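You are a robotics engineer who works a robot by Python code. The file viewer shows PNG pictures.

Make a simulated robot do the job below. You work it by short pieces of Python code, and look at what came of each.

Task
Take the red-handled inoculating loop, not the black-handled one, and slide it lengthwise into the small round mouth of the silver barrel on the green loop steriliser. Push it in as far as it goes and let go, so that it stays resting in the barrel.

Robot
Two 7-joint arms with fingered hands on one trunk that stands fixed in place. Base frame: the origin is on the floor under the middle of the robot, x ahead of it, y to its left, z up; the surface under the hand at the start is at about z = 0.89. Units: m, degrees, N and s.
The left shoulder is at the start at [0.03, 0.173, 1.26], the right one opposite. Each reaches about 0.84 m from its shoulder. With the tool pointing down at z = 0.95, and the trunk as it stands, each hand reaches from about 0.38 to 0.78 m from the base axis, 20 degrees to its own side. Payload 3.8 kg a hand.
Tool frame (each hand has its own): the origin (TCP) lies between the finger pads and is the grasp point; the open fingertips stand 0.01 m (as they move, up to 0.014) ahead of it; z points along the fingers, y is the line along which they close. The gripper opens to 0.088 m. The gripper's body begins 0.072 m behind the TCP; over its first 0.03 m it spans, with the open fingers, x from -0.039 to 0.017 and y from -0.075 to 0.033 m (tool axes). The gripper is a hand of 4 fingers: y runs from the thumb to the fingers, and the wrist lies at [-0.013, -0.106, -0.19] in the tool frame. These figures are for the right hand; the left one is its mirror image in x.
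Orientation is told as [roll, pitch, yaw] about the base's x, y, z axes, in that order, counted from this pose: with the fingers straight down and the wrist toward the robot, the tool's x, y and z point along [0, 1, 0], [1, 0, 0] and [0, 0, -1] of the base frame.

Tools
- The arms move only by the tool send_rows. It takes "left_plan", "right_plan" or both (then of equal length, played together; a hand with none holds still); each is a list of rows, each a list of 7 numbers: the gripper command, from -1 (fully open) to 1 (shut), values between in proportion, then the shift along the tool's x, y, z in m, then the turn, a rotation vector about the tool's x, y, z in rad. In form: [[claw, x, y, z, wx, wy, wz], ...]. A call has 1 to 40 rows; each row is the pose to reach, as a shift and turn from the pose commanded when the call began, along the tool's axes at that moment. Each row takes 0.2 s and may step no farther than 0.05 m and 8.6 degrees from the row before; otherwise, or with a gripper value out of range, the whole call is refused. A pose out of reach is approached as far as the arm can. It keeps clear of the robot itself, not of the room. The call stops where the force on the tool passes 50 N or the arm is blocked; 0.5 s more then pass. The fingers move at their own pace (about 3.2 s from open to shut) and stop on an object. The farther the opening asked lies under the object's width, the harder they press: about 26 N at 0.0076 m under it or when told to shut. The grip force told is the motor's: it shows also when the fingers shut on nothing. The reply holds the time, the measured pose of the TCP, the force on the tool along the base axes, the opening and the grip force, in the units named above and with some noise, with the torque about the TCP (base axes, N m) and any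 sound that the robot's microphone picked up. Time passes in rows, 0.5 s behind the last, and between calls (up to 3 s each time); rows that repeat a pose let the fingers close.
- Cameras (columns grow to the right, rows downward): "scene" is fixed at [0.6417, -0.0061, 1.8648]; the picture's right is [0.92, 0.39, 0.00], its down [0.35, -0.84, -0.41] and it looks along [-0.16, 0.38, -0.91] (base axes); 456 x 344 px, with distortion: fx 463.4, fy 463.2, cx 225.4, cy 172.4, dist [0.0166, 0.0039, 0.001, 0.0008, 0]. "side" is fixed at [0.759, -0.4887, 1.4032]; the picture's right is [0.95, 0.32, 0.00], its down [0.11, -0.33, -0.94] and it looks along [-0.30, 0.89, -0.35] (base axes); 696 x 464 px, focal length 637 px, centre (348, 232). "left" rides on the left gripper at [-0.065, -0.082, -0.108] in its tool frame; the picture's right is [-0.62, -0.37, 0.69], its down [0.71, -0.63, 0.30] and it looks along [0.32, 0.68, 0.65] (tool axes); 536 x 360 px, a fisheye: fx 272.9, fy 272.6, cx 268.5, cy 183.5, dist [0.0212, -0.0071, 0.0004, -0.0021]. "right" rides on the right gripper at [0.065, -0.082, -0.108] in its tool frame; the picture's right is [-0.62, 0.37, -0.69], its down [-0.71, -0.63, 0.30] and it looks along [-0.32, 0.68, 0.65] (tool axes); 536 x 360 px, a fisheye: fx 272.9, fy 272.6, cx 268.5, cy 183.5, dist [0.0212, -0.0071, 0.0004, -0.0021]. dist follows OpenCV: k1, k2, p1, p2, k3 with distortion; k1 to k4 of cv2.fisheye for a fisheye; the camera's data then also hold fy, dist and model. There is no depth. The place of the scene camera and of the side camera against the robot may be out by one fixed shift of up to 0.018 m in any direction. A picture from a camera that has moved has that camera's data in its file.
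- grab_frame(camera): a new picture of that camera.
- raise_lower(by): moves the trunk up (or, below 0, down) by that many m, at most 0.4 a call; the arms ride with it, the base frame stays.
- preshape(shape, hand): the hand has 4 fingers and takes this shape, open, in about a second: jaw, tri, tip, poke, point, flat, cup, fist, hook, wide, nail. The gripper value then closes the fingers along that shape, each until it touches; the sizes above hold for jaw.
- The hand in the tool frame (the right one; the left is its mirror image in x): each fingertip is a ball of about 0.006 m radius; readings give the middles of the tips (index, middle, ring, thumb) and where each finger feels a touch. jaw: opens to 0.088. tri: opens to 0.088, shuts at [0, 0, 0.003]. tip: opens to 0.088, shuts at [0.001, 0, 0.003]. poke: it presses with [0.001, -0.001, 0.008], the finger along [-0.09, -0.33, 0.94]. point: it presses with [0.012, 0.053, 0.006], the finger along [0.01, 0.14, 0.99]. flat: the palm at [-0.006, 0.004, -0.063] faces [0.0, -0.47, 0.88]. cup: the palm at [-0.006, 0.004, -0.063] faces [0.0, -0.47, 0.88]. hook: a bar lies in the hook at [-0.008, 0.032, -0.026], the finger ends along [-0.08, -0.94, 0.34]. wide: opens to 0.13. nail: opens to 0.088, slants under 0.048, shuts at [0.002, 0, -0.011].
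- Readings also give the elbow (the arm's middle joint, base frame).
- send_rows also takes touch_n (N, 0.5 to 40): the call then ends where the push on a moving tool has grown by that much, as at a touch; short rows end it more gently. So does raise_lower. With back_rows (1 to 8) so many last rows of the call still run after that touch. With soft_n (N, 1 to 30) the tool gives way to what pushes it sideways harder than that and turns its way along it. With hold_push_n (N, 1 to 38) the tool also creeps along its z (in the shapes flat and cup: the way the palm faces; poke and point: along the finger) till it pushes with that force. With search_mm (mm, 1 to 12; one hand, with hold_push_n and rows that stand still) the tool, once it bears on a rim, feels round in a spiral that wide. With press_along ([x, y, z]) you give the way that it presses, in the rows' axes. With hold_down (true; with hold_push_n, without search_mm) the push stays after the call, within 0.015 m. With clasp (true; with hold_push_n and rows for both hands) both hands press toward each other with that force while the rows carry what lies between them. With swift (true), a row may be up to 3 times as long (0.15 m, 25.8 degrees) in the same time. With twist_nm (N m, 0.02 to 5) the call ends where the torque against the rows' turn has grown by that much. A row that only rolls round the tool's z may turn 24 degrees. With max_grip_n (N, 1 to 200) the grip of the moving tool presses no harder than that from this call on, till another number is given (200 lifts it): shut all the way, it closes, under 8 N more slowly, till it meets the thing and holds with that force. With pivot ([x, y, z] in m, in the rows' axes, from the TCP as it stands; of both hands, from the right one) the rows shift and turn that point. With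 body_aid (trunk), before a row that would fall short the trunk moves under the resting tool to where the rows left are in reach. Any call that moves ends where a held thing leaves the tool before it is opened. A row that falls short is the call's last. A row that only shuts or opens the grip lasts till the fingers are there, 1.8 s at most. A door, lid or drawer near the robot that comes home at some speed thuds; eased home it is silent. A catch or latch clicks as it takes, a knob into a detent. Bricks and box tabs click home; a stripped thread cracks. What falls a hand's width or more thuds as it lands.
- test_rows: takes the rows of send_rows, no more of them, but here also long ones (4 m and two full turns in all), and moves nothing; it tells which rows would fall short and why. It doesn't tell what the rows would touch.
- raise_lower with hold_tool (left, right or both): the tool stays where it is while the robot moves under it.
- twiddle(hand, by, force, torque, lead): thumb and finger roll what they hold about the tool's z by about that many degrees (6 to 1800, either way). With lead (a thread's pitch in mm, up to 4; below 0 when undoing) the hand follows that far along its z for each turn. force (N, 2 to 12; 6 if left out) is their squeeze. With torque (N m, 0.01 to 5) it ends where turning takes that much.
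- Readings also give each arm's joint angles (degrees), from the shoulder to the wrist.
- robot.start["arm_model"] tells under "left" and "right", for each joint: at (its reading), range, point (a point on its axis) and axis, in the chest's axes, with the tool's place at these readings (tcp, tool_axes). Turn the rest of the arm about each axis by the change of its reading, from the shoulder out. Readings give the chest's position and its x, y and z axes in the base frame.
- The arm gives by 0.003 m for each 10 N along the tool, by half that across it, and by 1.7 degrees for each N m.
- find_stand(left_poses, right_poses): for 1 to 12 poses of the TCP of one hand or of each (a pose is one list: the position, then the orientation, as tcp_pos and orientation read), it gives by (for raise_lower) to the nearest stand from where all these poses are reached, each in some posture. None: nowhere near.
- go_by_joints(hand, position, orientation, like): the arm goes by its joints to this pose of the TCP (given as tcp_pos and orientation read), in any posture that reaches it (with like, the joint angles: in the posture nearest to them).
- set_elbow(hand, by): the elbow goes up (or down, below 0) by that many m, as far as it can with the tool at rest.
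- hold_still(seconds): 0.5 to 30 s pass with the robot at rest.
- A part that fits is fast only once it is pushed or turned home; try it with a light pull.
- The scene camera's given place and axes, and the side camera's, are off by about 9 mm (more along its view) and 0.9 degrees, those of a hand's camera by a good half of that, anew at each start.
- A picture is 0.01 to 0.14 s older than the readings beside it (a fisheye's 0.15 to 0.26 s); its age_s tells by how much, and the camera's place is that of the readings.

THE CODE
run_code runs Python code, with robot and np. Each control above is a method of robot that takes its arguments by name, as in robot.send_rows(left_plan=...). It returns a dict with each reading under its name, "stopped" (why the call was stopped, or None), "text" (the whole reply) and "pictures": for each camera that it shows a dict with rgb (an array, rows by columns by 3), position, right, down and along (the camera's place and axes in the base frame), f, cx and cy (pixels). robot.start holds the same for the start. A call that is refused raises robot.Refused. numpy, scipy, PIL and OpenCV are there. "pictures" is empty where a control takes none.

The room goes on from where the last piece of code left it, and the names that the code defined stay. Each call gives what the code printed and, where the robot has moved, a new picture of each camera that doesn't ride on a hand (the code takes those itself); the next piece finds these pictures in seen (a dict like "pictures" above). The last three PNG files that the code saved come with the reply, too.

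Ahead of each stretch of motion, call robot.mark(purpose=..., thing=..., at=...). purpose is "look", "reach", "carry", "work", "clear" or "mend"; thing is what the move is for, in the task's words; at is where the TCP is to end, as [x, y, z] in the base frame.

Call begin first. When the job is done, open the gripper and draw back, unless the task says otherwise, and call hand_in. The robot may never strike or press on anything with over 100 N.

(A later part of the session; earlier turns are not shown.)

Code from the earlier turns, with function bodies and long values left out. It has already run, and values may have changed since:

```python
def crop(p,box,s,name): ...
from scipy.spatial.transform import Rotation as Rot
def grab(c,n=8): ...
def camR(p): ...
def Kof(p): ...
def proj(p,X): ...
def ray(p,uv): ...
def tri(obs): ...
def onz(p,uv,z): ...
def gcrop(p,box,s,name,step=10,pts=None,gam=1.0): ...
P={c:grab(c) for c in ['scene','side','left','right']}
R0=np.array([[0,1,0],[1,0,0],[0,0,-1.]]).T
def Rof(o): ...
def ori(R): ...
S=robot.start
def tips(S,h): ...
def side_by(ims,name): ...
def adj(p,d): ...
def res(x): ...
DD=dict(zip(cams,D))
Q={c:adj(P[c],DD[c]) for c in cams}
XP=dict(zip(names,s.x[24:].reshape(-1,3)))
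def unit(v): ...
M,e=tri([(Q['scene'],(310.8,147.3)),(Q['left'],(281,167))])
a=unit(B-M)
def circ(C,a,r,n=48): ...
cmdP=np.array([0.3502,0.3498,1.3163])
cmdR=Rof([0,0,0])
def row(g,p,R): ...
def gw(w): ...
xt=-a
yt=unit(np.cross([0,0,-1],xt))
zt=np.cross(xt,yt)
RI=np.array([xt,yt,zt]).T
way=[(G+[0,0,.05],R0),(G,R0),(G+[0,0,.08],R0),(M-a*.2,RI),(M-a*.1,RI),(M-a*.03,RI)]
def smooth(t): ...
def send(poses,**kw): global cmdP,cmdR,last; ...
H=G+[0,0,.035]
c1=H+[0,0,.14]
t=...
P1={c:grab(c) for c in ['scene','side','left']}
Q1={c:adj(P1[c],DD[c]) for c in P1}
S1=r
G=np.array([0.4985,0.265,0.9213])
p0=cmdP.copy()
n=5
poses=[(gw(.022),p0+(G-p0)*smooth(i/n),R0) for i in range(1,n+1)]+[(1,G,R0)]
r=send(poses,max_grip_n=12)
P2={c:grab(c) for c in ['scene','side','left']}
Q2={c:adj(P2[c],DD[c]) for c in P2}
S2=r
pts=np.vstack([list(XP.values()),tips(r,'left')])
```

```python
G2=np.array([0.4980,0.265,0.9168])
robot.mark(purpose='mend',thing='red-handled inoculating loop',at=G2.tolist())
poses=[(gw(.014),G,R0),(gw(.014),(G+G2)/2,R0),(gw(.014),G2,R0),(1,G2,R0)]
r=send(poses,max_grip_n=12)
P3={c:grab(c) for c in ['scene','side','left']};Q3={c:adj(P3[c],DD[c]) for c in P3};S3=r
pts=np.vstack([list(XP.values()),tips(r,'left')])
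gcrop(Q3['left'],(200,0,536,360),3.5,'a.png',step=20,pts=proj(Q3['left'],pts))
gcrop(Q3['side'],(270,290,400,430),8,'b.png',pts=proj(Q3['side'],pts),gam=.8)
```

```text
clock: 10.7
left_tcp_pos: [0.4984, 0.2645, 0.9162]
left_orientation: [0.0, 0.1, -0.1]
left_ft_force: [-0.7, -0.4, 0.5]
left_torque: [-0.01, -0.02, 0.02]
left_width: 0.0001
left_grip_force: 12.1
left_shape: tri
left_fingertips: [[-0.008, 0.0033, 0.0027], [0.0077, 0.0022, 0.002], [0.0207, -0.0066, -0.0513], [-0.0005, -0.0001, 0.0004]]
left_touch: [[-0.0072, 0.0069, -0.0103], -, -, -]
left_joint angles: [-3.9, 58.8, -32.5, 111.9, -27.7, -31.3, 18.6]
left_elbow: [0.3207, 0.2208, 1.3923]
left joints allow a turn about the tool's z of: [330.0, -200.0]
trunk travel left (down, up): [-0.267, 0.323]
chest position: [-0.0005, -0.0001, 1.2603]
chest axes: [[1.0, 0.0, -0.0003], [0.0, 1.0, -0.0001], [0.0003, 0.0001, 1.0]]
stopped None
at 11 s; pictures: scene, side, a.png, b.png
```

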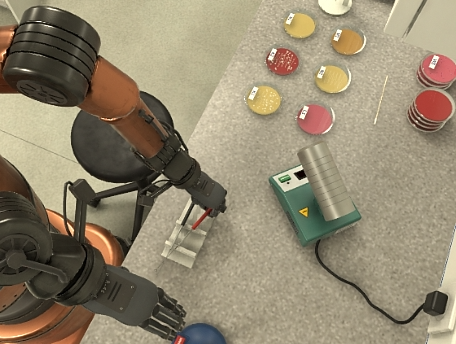

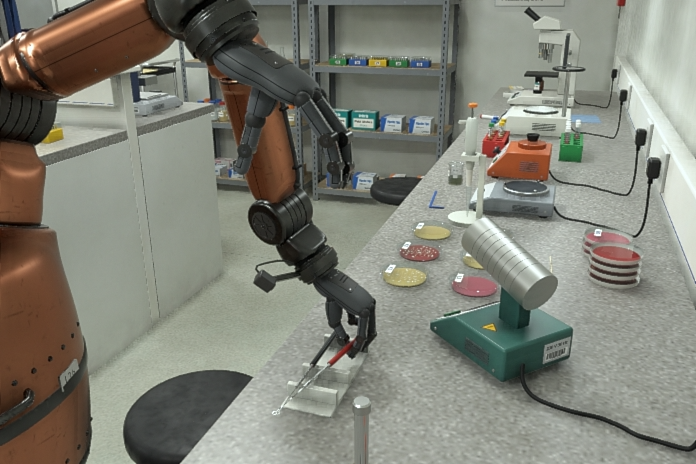

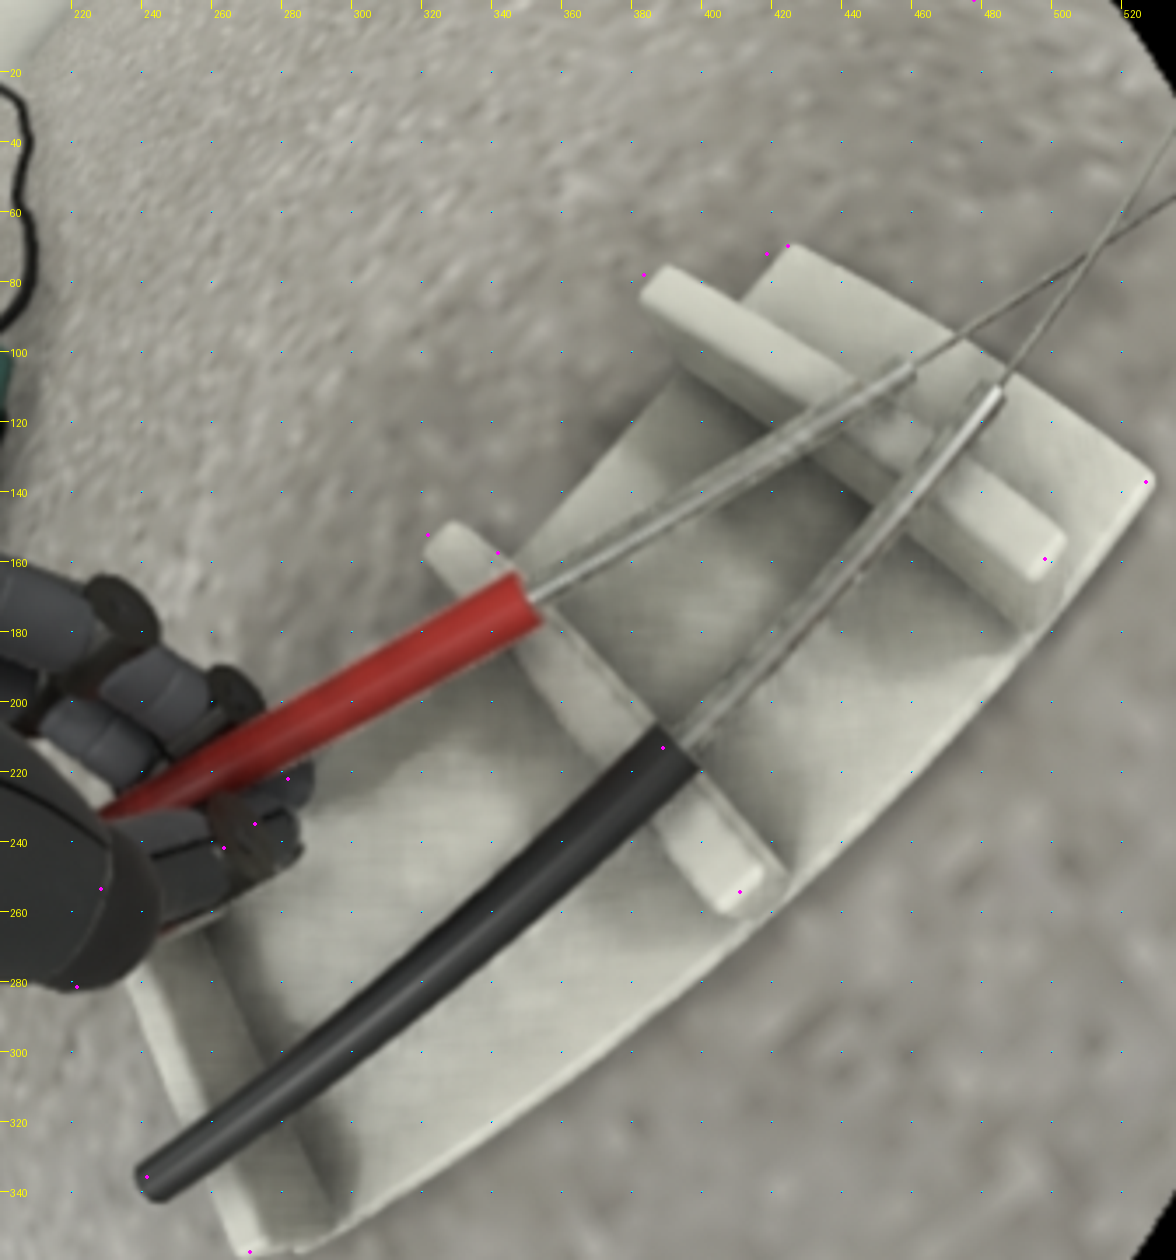

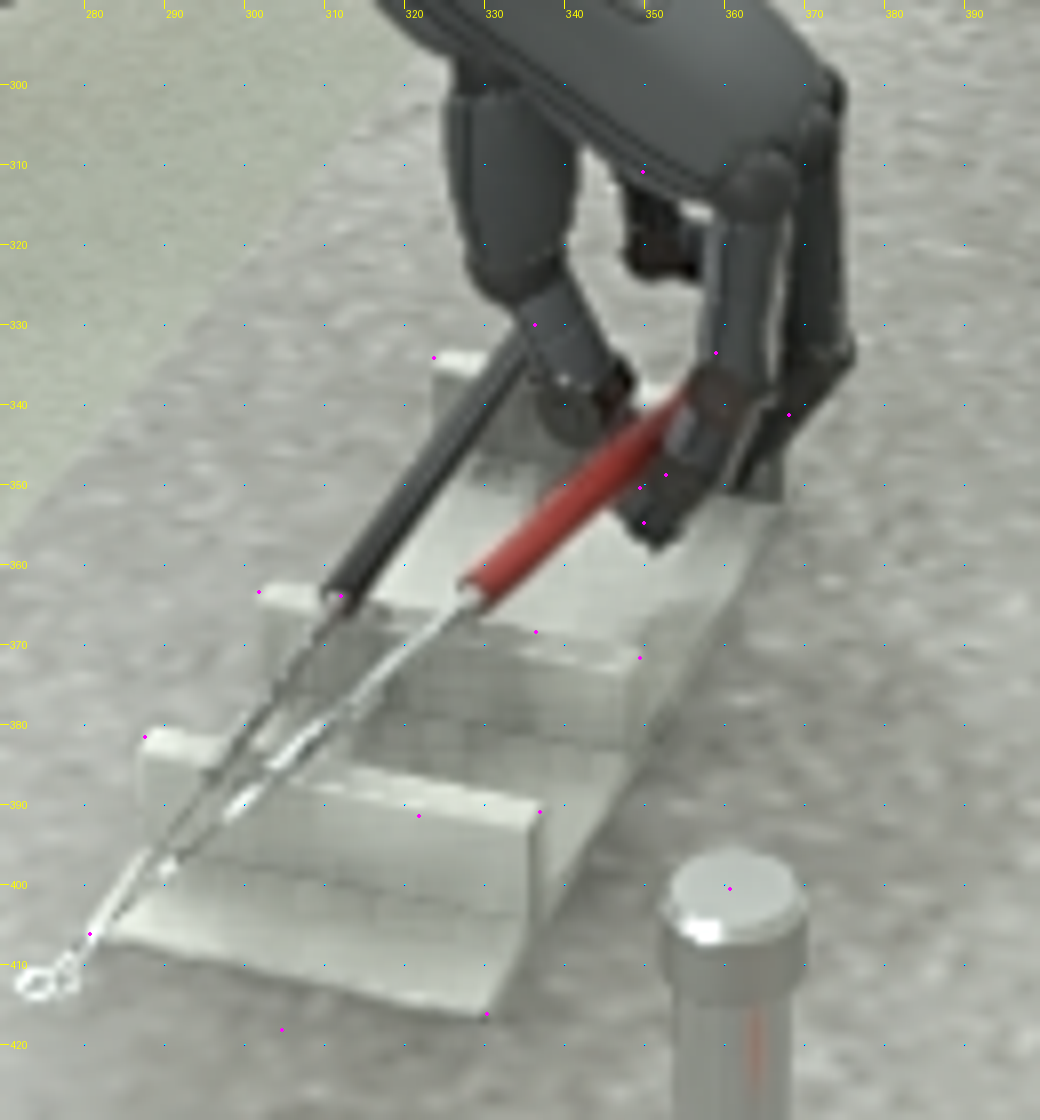

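```python
F,e=tri([(Q3['left'],(350,170.3)),(Q3['side'],(328.5,364))]);print(F,e)
E,e=tri([(Q3['left'],(460,105.5)),(Q3['side'],(298,391))]);print(E,e)
d=unit(E-F);print(d,np.linalg.norm(E-F),'tip',F+d*.114,'rear',F-d*.1, 'at grasp',F-d*.055)
pts=np.array([F+d*s for s in [-.1,-.055,0,.055,.114]])
gcrop(Q3['scene'],(140,170,240,290),9,'a.png',pts=proj(Q3['scene'],pts),gam=.8)
gcrop(Q3['side'],(265,320,385,430),9,'b.png',pts=proj(Q3['side'],pts),gam=.8)
gcrop(Q3['left'],(440,20,536,140),9,'c.png',pts=proj(Q3['left'],pts),gam=1)
```

```text
[0.48638075 0.21043412 0.92314932] [array([0.4, 0.1]), array([ 0.1, -0.1])]
[0.46885303 0.1546276  0.91391479] [array([9.1, 1.5]), array([ 3., -1.])]
[-0.29598237 -0.94237857 -0.15593928] 0.05921878966900533 tip [0.45263876 0.10300296 0.90537224] rear [0.51597899 0.30467197 0.93874325] at grasp [0.50265978 0.26226494 0.93172598]
at 11 s; pictures: a.png, b.png, c.png
```

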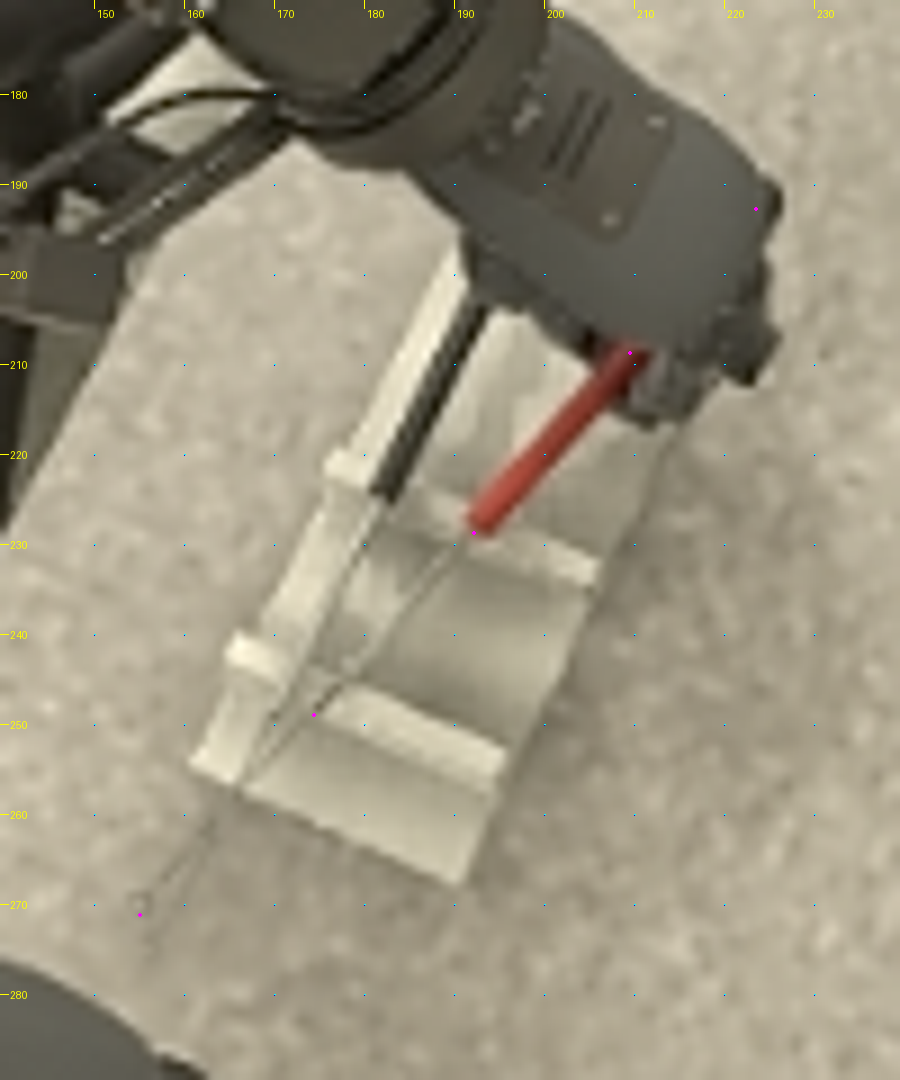

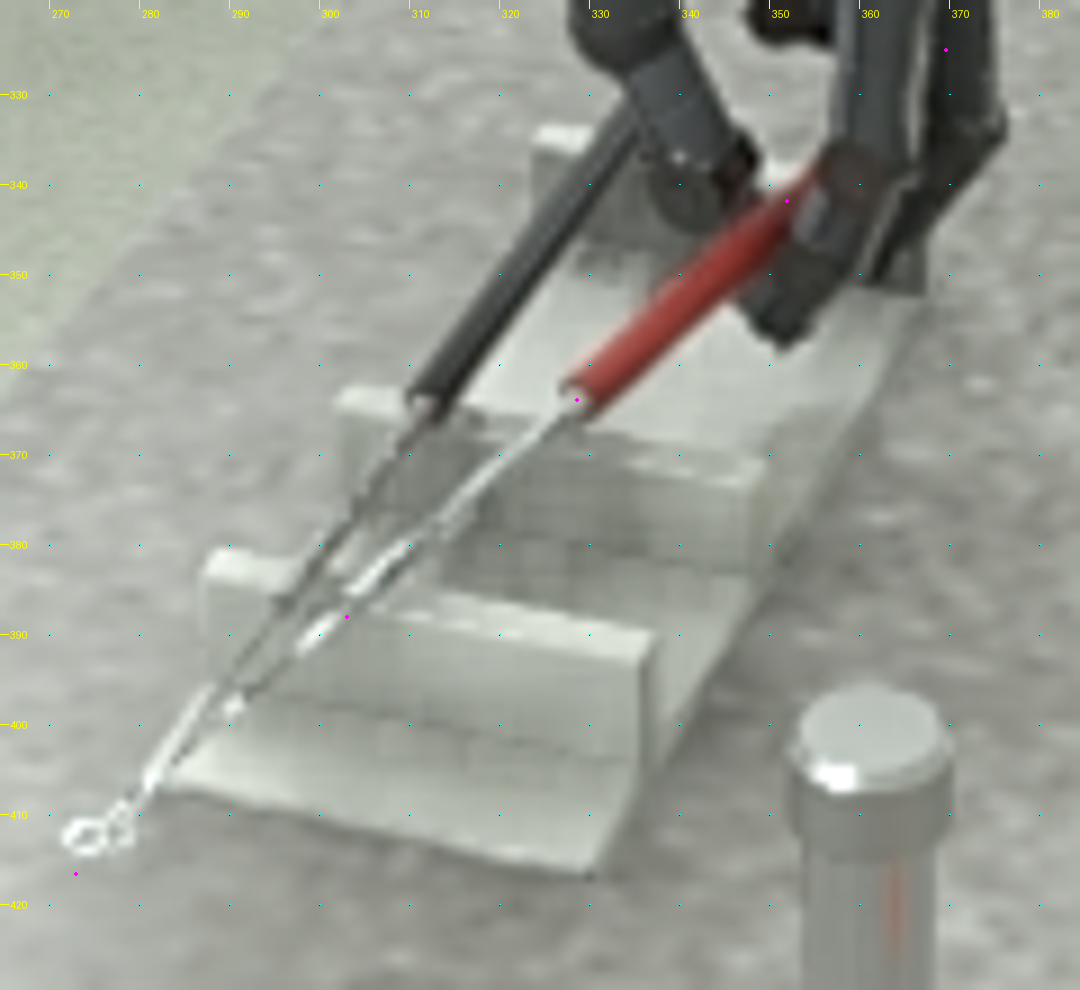

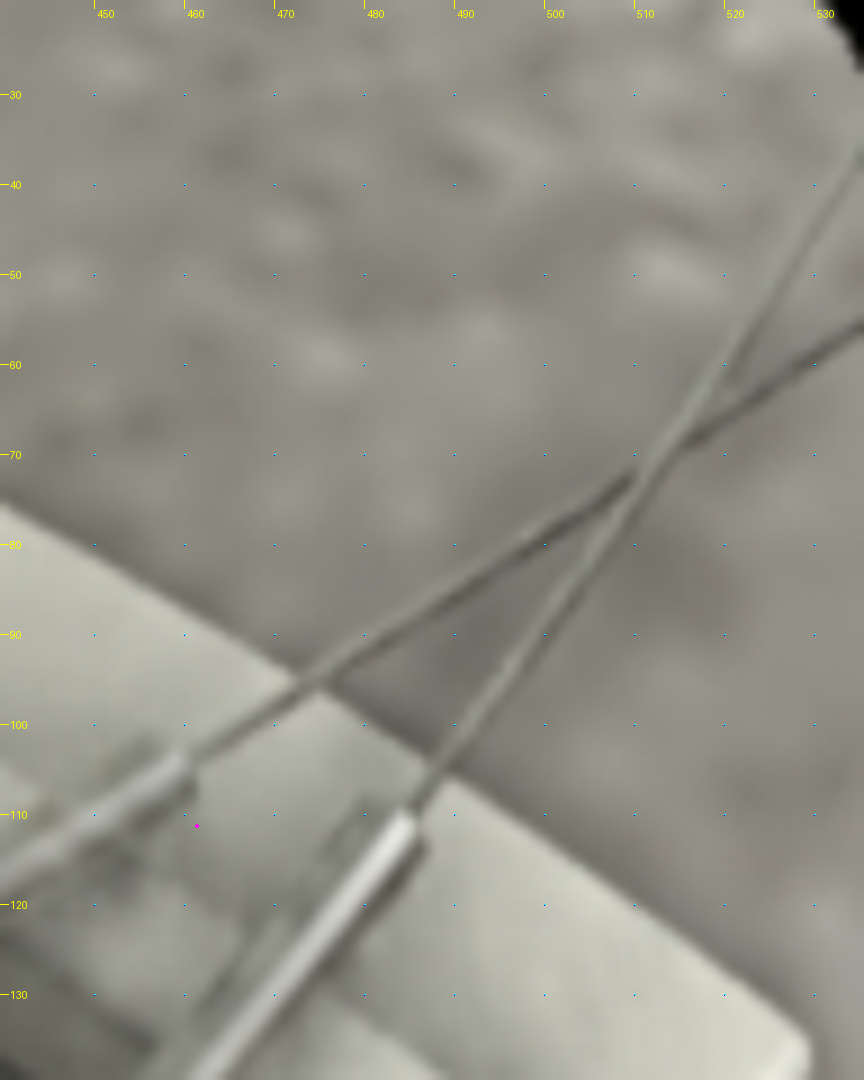

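```python
C=np.array([0.501,0.260,0.9168]);p0=cmdP.copy();n=7;poses=[]
for i in range(1,n+1):
    t=smooth(i/n);Rz=Rot.from_euler('z',15*t,degrees=True).as_matrix()
    poses.append((1,C+Rz@(p0-C)+t*np.array([-.003,0,0]),Rz@R0))
robot.mark(purpose='mend',thing='red-handled inoculating loop',at=poses[-1][1].tolist())
r=send(poses)
def look(n=6):
    Pn={c:grab(c,n) for c in ['scene','side','left']};return Pn,{c:adj(Pn[c],DD[c]) for c in Pn}
P4,Q4=look();S4=r
def show_rack(Qn,r,extra=None):
    pts=np.vstack([list(XP.values()),tips(r,'left')]) if extra is None else extra
    gcrop(Qn['left'],(200,0,536,360),3.2,'a.png',step=20,pts=proj(Qn['left'],pts))
    gcrop(Qn['side'],(265,300,395,430),8,'b.png',pts=proj(Qn['side'],pts),gam=.8)
    gcrop(Qn['scene'],(140,170,240,290),8,'c.png',pts=proj(Qn['scene'],pts),gam=.8)
show_rack(Q4,r)
```

```text
clock: 12.6
left_tcp_pos: [0.4941, 0.2649, 0.9153]
left_orientation: [-0.1, 0.2, 14.9]
left_ft_force: [0.5, 0.0, 0.6]
left_torque: [0.03, 0.0, -0.04]
left_width: 0.0003
left_grip_force: 12.2
left_shape: tri
left_fingertips: [[-0.008, 0.0033, 0.0027], [0.0077, 0.0022, 0.002], [0.0203, -0.0045, -0.0549], [-0.0005, -0.0001, 0.0004]]
left_touch: [[-0.0068, 0.007, -0.0101], -, -, -]
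left_joint angles: [-10.8, 61.6, -36.1, 114.2, -9.5, -30.3, 21.2]
left_elbow: [0.3263, 0.1817, 1.3919]
left joints allow a turn about the tool's z of: [340.0, -190.0]
trunk travel left (down, up): [-0.267, 0.323]
chest position: [-0.0005, -0.0001, 1.2603]
chest axes: [[1.0, 0.0, -0.0003], [0.0, 1.0, -0.0001], [0.0003, 0.0001, 1.0]]
stopped None
at 13 s; pictures: scene, side, a.png, b.png, c.png
```

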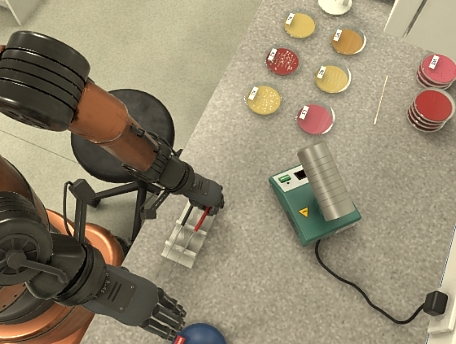

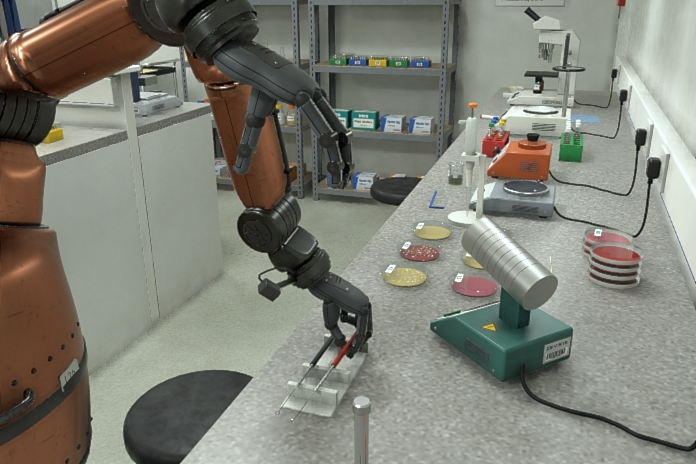

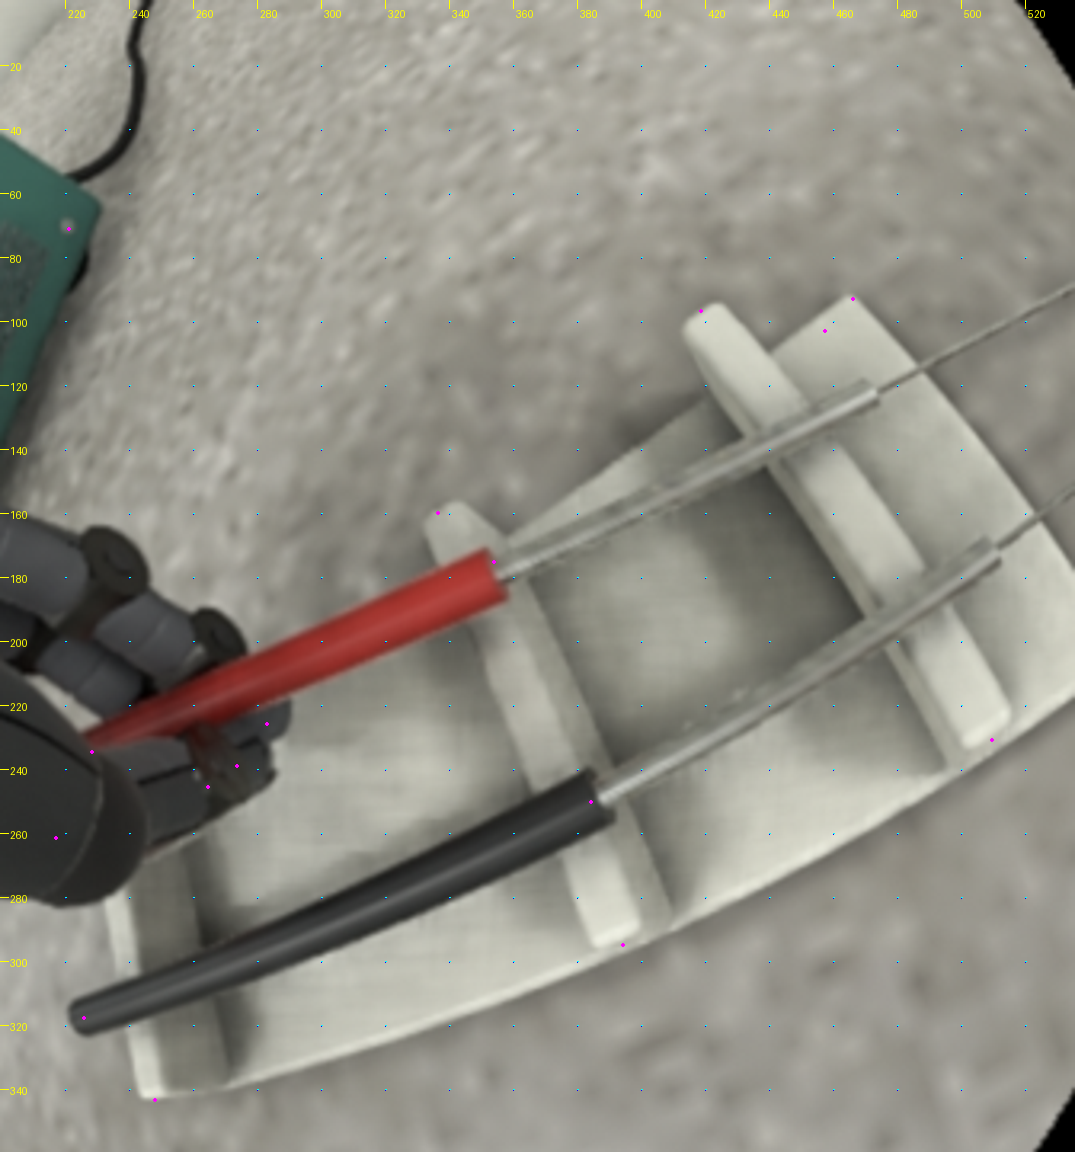

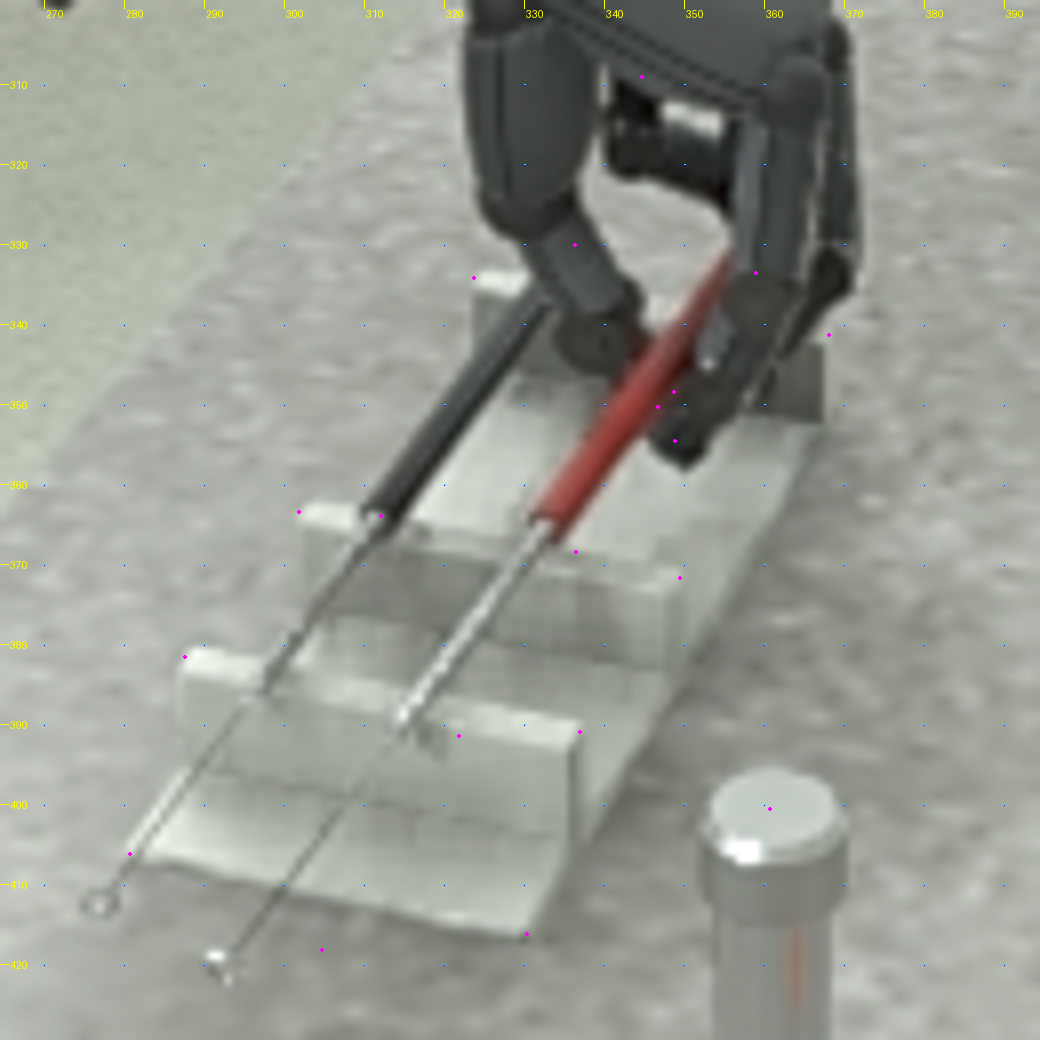

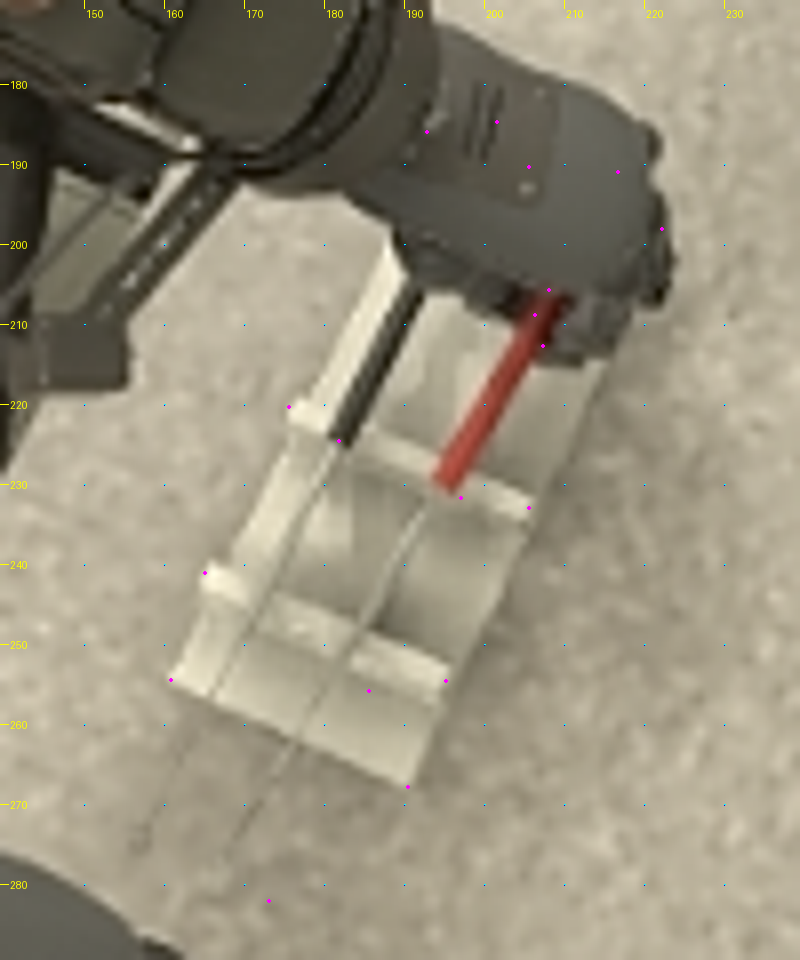

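```python
p0=cmdP.copy();G3=np.array([0.4965,0.257,0.9198])
robot.mark(purpose='mend',thing='red-handled inoculating loop',at=G3.tolist())
poses=[]
for w,yaw,t in [(.004,14,0),(.008,11,0),(.012,7,0),(.016,3,0),(.020,0,.3),(.020,-2,.75),(.020,-2,1)]:
    poses.append((gw(w),p0+(G3-p0)*t,Rof([0,0,yaw])))
r=send(poses)
P5,Q5=look();S5=r;show_rack(Q5,r)
```

```text
clock: 14.5
left_tcp_pos: [0.4979, 0.2563, 0.921]
left_orientation: [0.1, 0.1, -1.9]
left_ft_force: [0.7, 0.5, -0.5]
left_torque: [0.06, 0.04, 0.01]
left_width: 0.019
left_grip_force: 0.1
left_shape: tri
left_fingertips: [[-0.0082, 0.0166, 0.0038], [0.007, 0.0164, 0.0037], [0.0212, -0.006, -0.0475], [0.0004, -0.0163, 0.0022]]
left_joint angles: [-4.8, 58.5, -32.4, 112.5, -28.7, -31.5, 18.3]
left_elbow: [0.3222, 0.2157, 1.3965]
left joints allow a turn about the tool's z of: [330.0, -210.0]
trunk travel left (down, up): [-0.267, 0.323]
chest position: [-0.0007, -0.0009, 1.26]
chest axes: [[1.0, 0.0, -0.0004], [0.0, 1.0, -0.0001], [0.0004, 0.0001, 1.0]]
stopped None
at 14 s; pictures: scene, side, a.png, b.png, c.png
```

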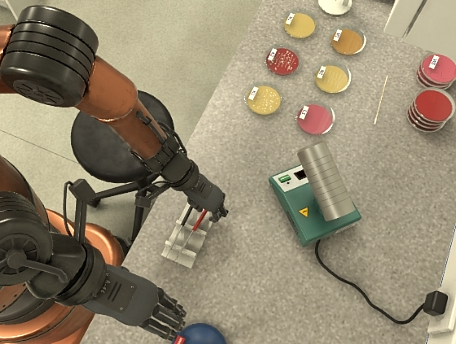

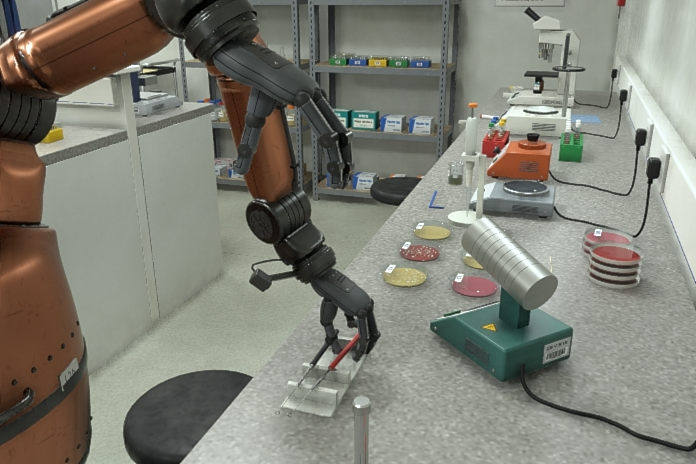

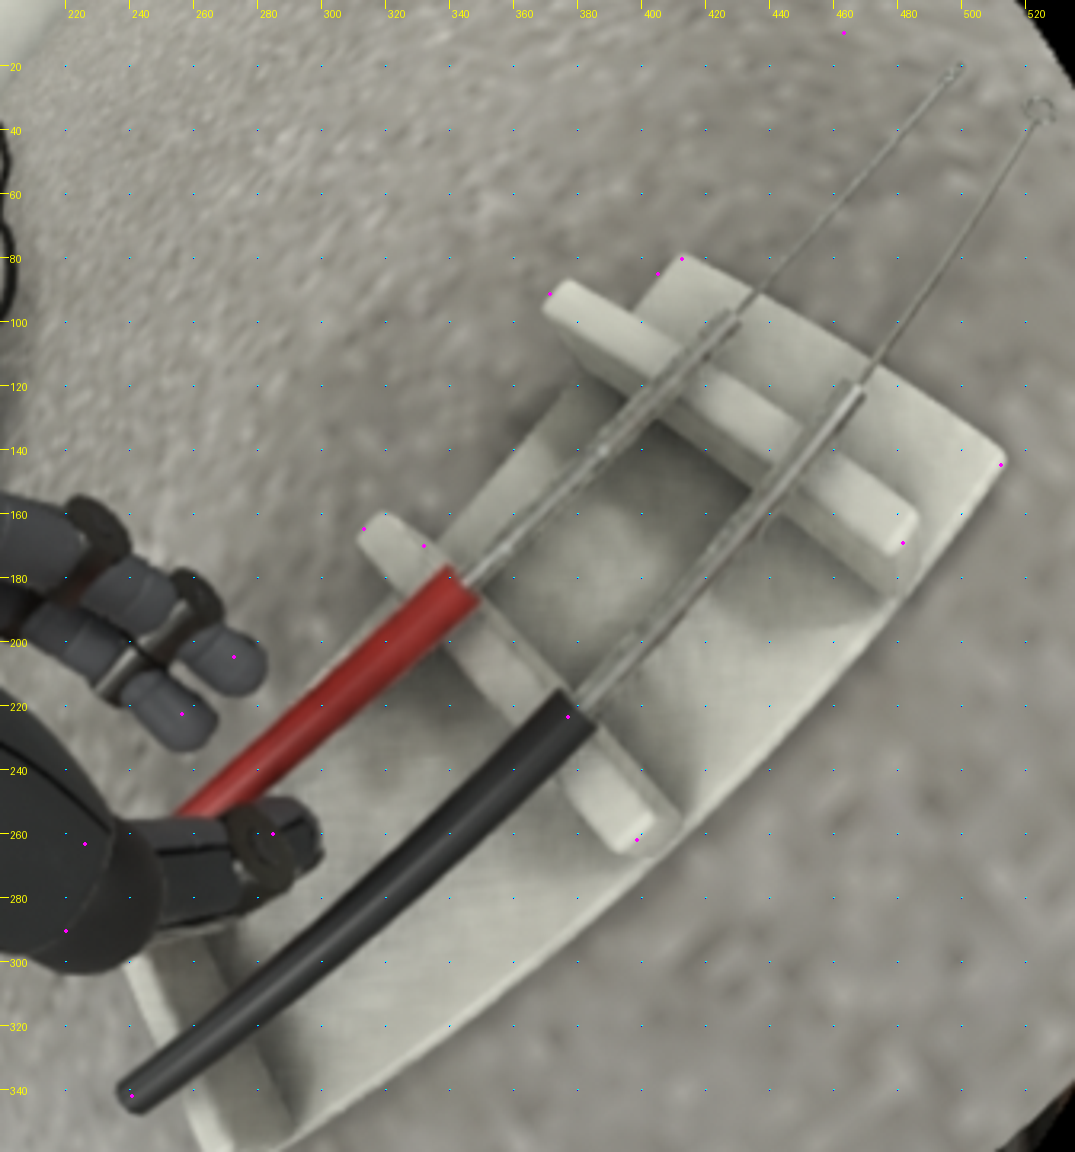

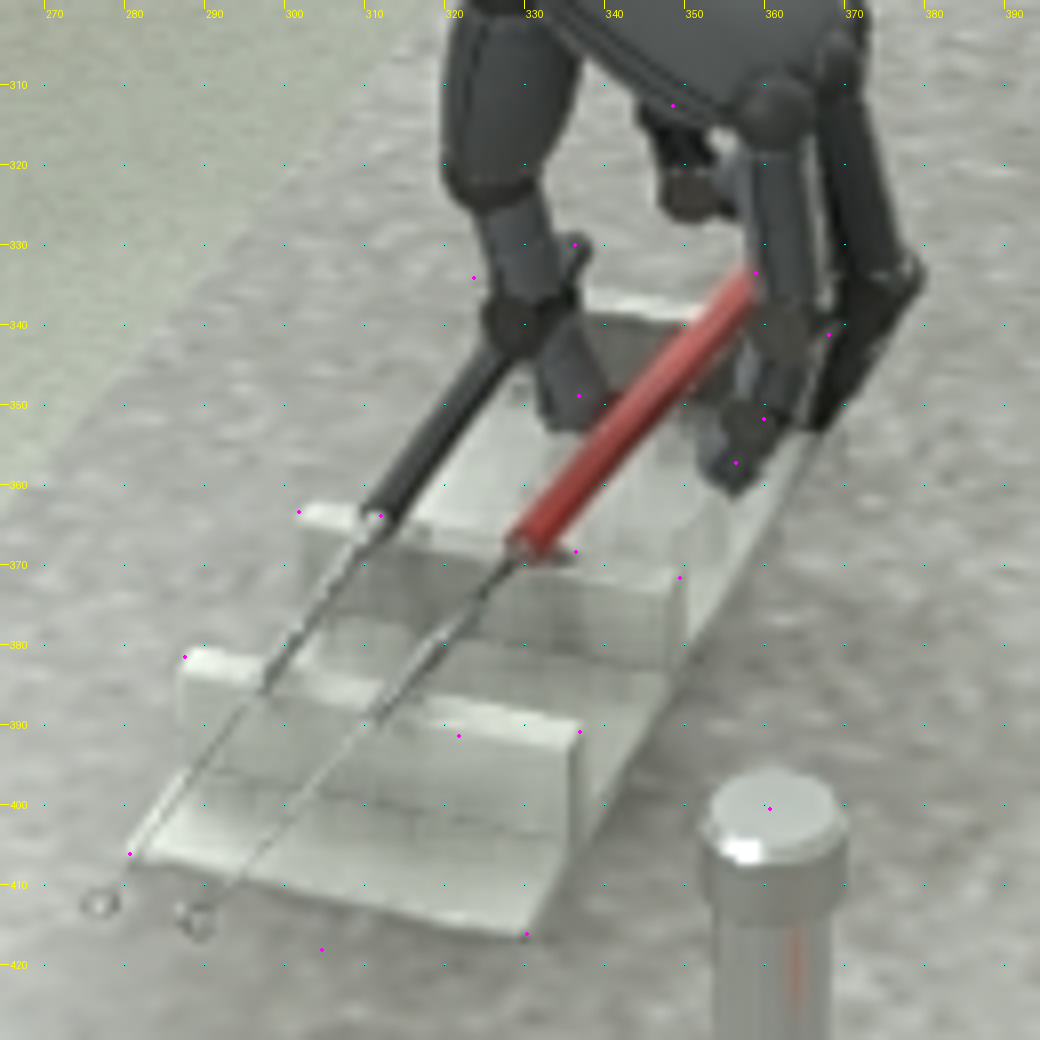

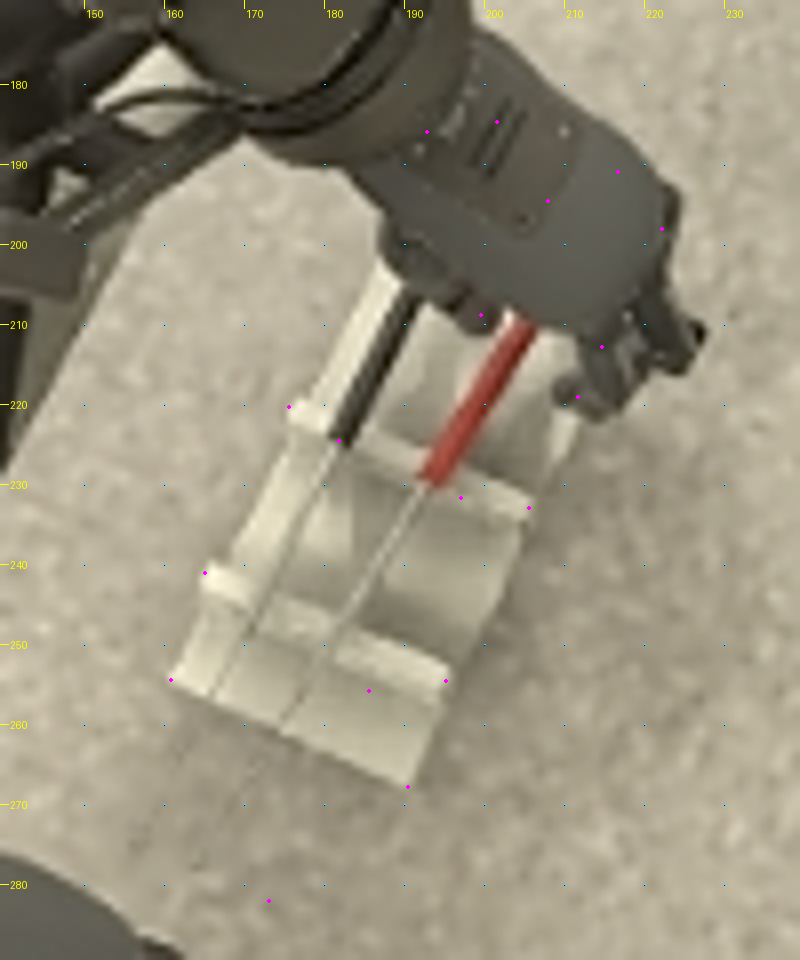

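```python
F,e=tri([(Q5['left'],(344.5,181.5)),(Q5['side'],(330,368)),(Q5['scene'],(193,229.8))]);print(F,e)
E,e=tri([(Q5['left'],(429,98.5)),(Q5['side'],(311,389.5))]);print(E,e)
T,e=tri([(Q5['left'],(497,22)),(Q5['side'],(289,414.6))]);print(T,e)
d=unit(T-F);print(d,np.degrees(np.arctan2(d[0],-d[1])),np.linalg.norm(T-F))
Xg=F+d*(0.2563-F[1])/d[1];print(Xg)
print(tips(S5,'left'))
# tool pose as told by the camera data
for Pn,Sn in [(P,S),(P1,S1),(P2,S2),(P3,S3),(P4,S4),(P5,S5)]:
    R=Rof(Sn['left_orientation']);print(((Pn['left']['position']-Sn['left_tcp_pos'])@R).round(4),np.degrees(Rot.from_matrix(R.T@camR(Pn['left'])).as_rotvec()).round(2))
print(tri([(Q1['left'],(411.5,230.5)),(Q2['left'],(397.5,216.5)),(Q3['left'],(393,212.5)),(Q5['left'],(380,220.5)),(Q['side'],(311.8,364.3))]))
```

```text
[0.4884844  0.20964925 0.91788487] [array([-0.6,  0.9]), array([-0.1, -0.2]), array([0. , 0.3])]
[0.48285742 0.15425299 0.91792702] [array([-0.3, -0. ]), array([-0.1,  0. ])]
[0.47717834 0.09695284 0.91827798] [array([-0.2, -0. ]), array([-0.1,  0. ])]
[-0.09982149 -0.99499931  0.00347081] -5.728925718545805 0.11326280891218732
[0.49316455 0.2563     0.91772214]
[[0.51421254 0.24756099 0.91715673]
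 [0.51451683 0.26275906 0.91728361]
 [0.49268637 0.27760163 0.96854733]
 [0.48161854 0.25724417 0.91882915]]
[-0.0632 -0.0836 -0.1071] [ -45.03  -43.83 -128.48]
[-0.0664 -0.0825 -0.1091] [ -45.21  -43.75 -128.47]
[-0.0639 -0.0833 -0.1088] [ -45.1   -43.78 -128.44]
[-0.0643 -0.0838 -0.109 ] [ -44.97  -43.79 -128.55]
[-0.0651 -0.0826 -0.1101] [ -44.85  -43.84 -128.36]
[-0.0643 -0.0839 -0.108 ] [ -45.02  -43.75 -128.45]
(array([0.46190308, 0.20961963, 0.91797077]), [array([ 2.2, -0.1]), array([-1.1,  0.9]), array([-1.5, -1.5]), array([-0.7,  0.8]), array([-0.1,  0.1])])
at 14 s; pictures: none, as the robot has not moved
```

```python
G4=np.array([0.4940,0.2565,0.9196]);RG=Rof([0,0,-5.5]);p0=cmdP.copy()
robot.mark(purpose='reach',thing='red-handled inoculating loop',at=G4.tolist())
r=send([(gw(.016),(p0+G4)/2,Rof([0,0,-3.8])),(gw(.012),G4,RG),(1,G4,RG)],max_grip_n=4)
P6,Q6=look();S6=r;show_rack(Q6,r,np.vstack([tips(r,'left'),F,E,T]))
```

```text
clock: 16.4
left_tcp_pos: [0.4955, 0.2561, 0.9183]
left_orientation: [0.0, 0.2, -5.7]
left_ft_force: [0.2, -0.2, 0.1]
left_torque: [0.01, 0.02, 0.03]
left_width: 0.0021
left_grip_force: 3.6
left_shape: tri
left_fingertips: [[-0.0071, 0.0073, 0.0031], [0.008, 0.0075, 0.0043], [0.0209, -0.0066, -0.0496], [0.0001, -0.0097, 0.0033]]
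left_touch: [[-0.0067, 0.0026, 0.0035], [0.0077, 0.0031, 0.0035], -, [0.0002, -0.0042, 0.0026]]
left_joint angles: [-3.1, 57.9, -31.6, 112.5, -33.1, -32.0, 17.5]
left_elbow: [0.3195, 0.2256, 1.3935]
left joints allow a turn about the tool's z of: [320.0, -210.0]
trunk travel left (down, up): [-0.267, 0.323]
chest position: [-0.0007, -0.001, 1.26]
chest axes: [[1.0, 0.0, -0.0003], [0.0, 1.0, 0.0], [0.0003, 0.0, 1.0]]
stopped None
at 16 s; pictures: scene, side, a.png, b.png, c.png
```

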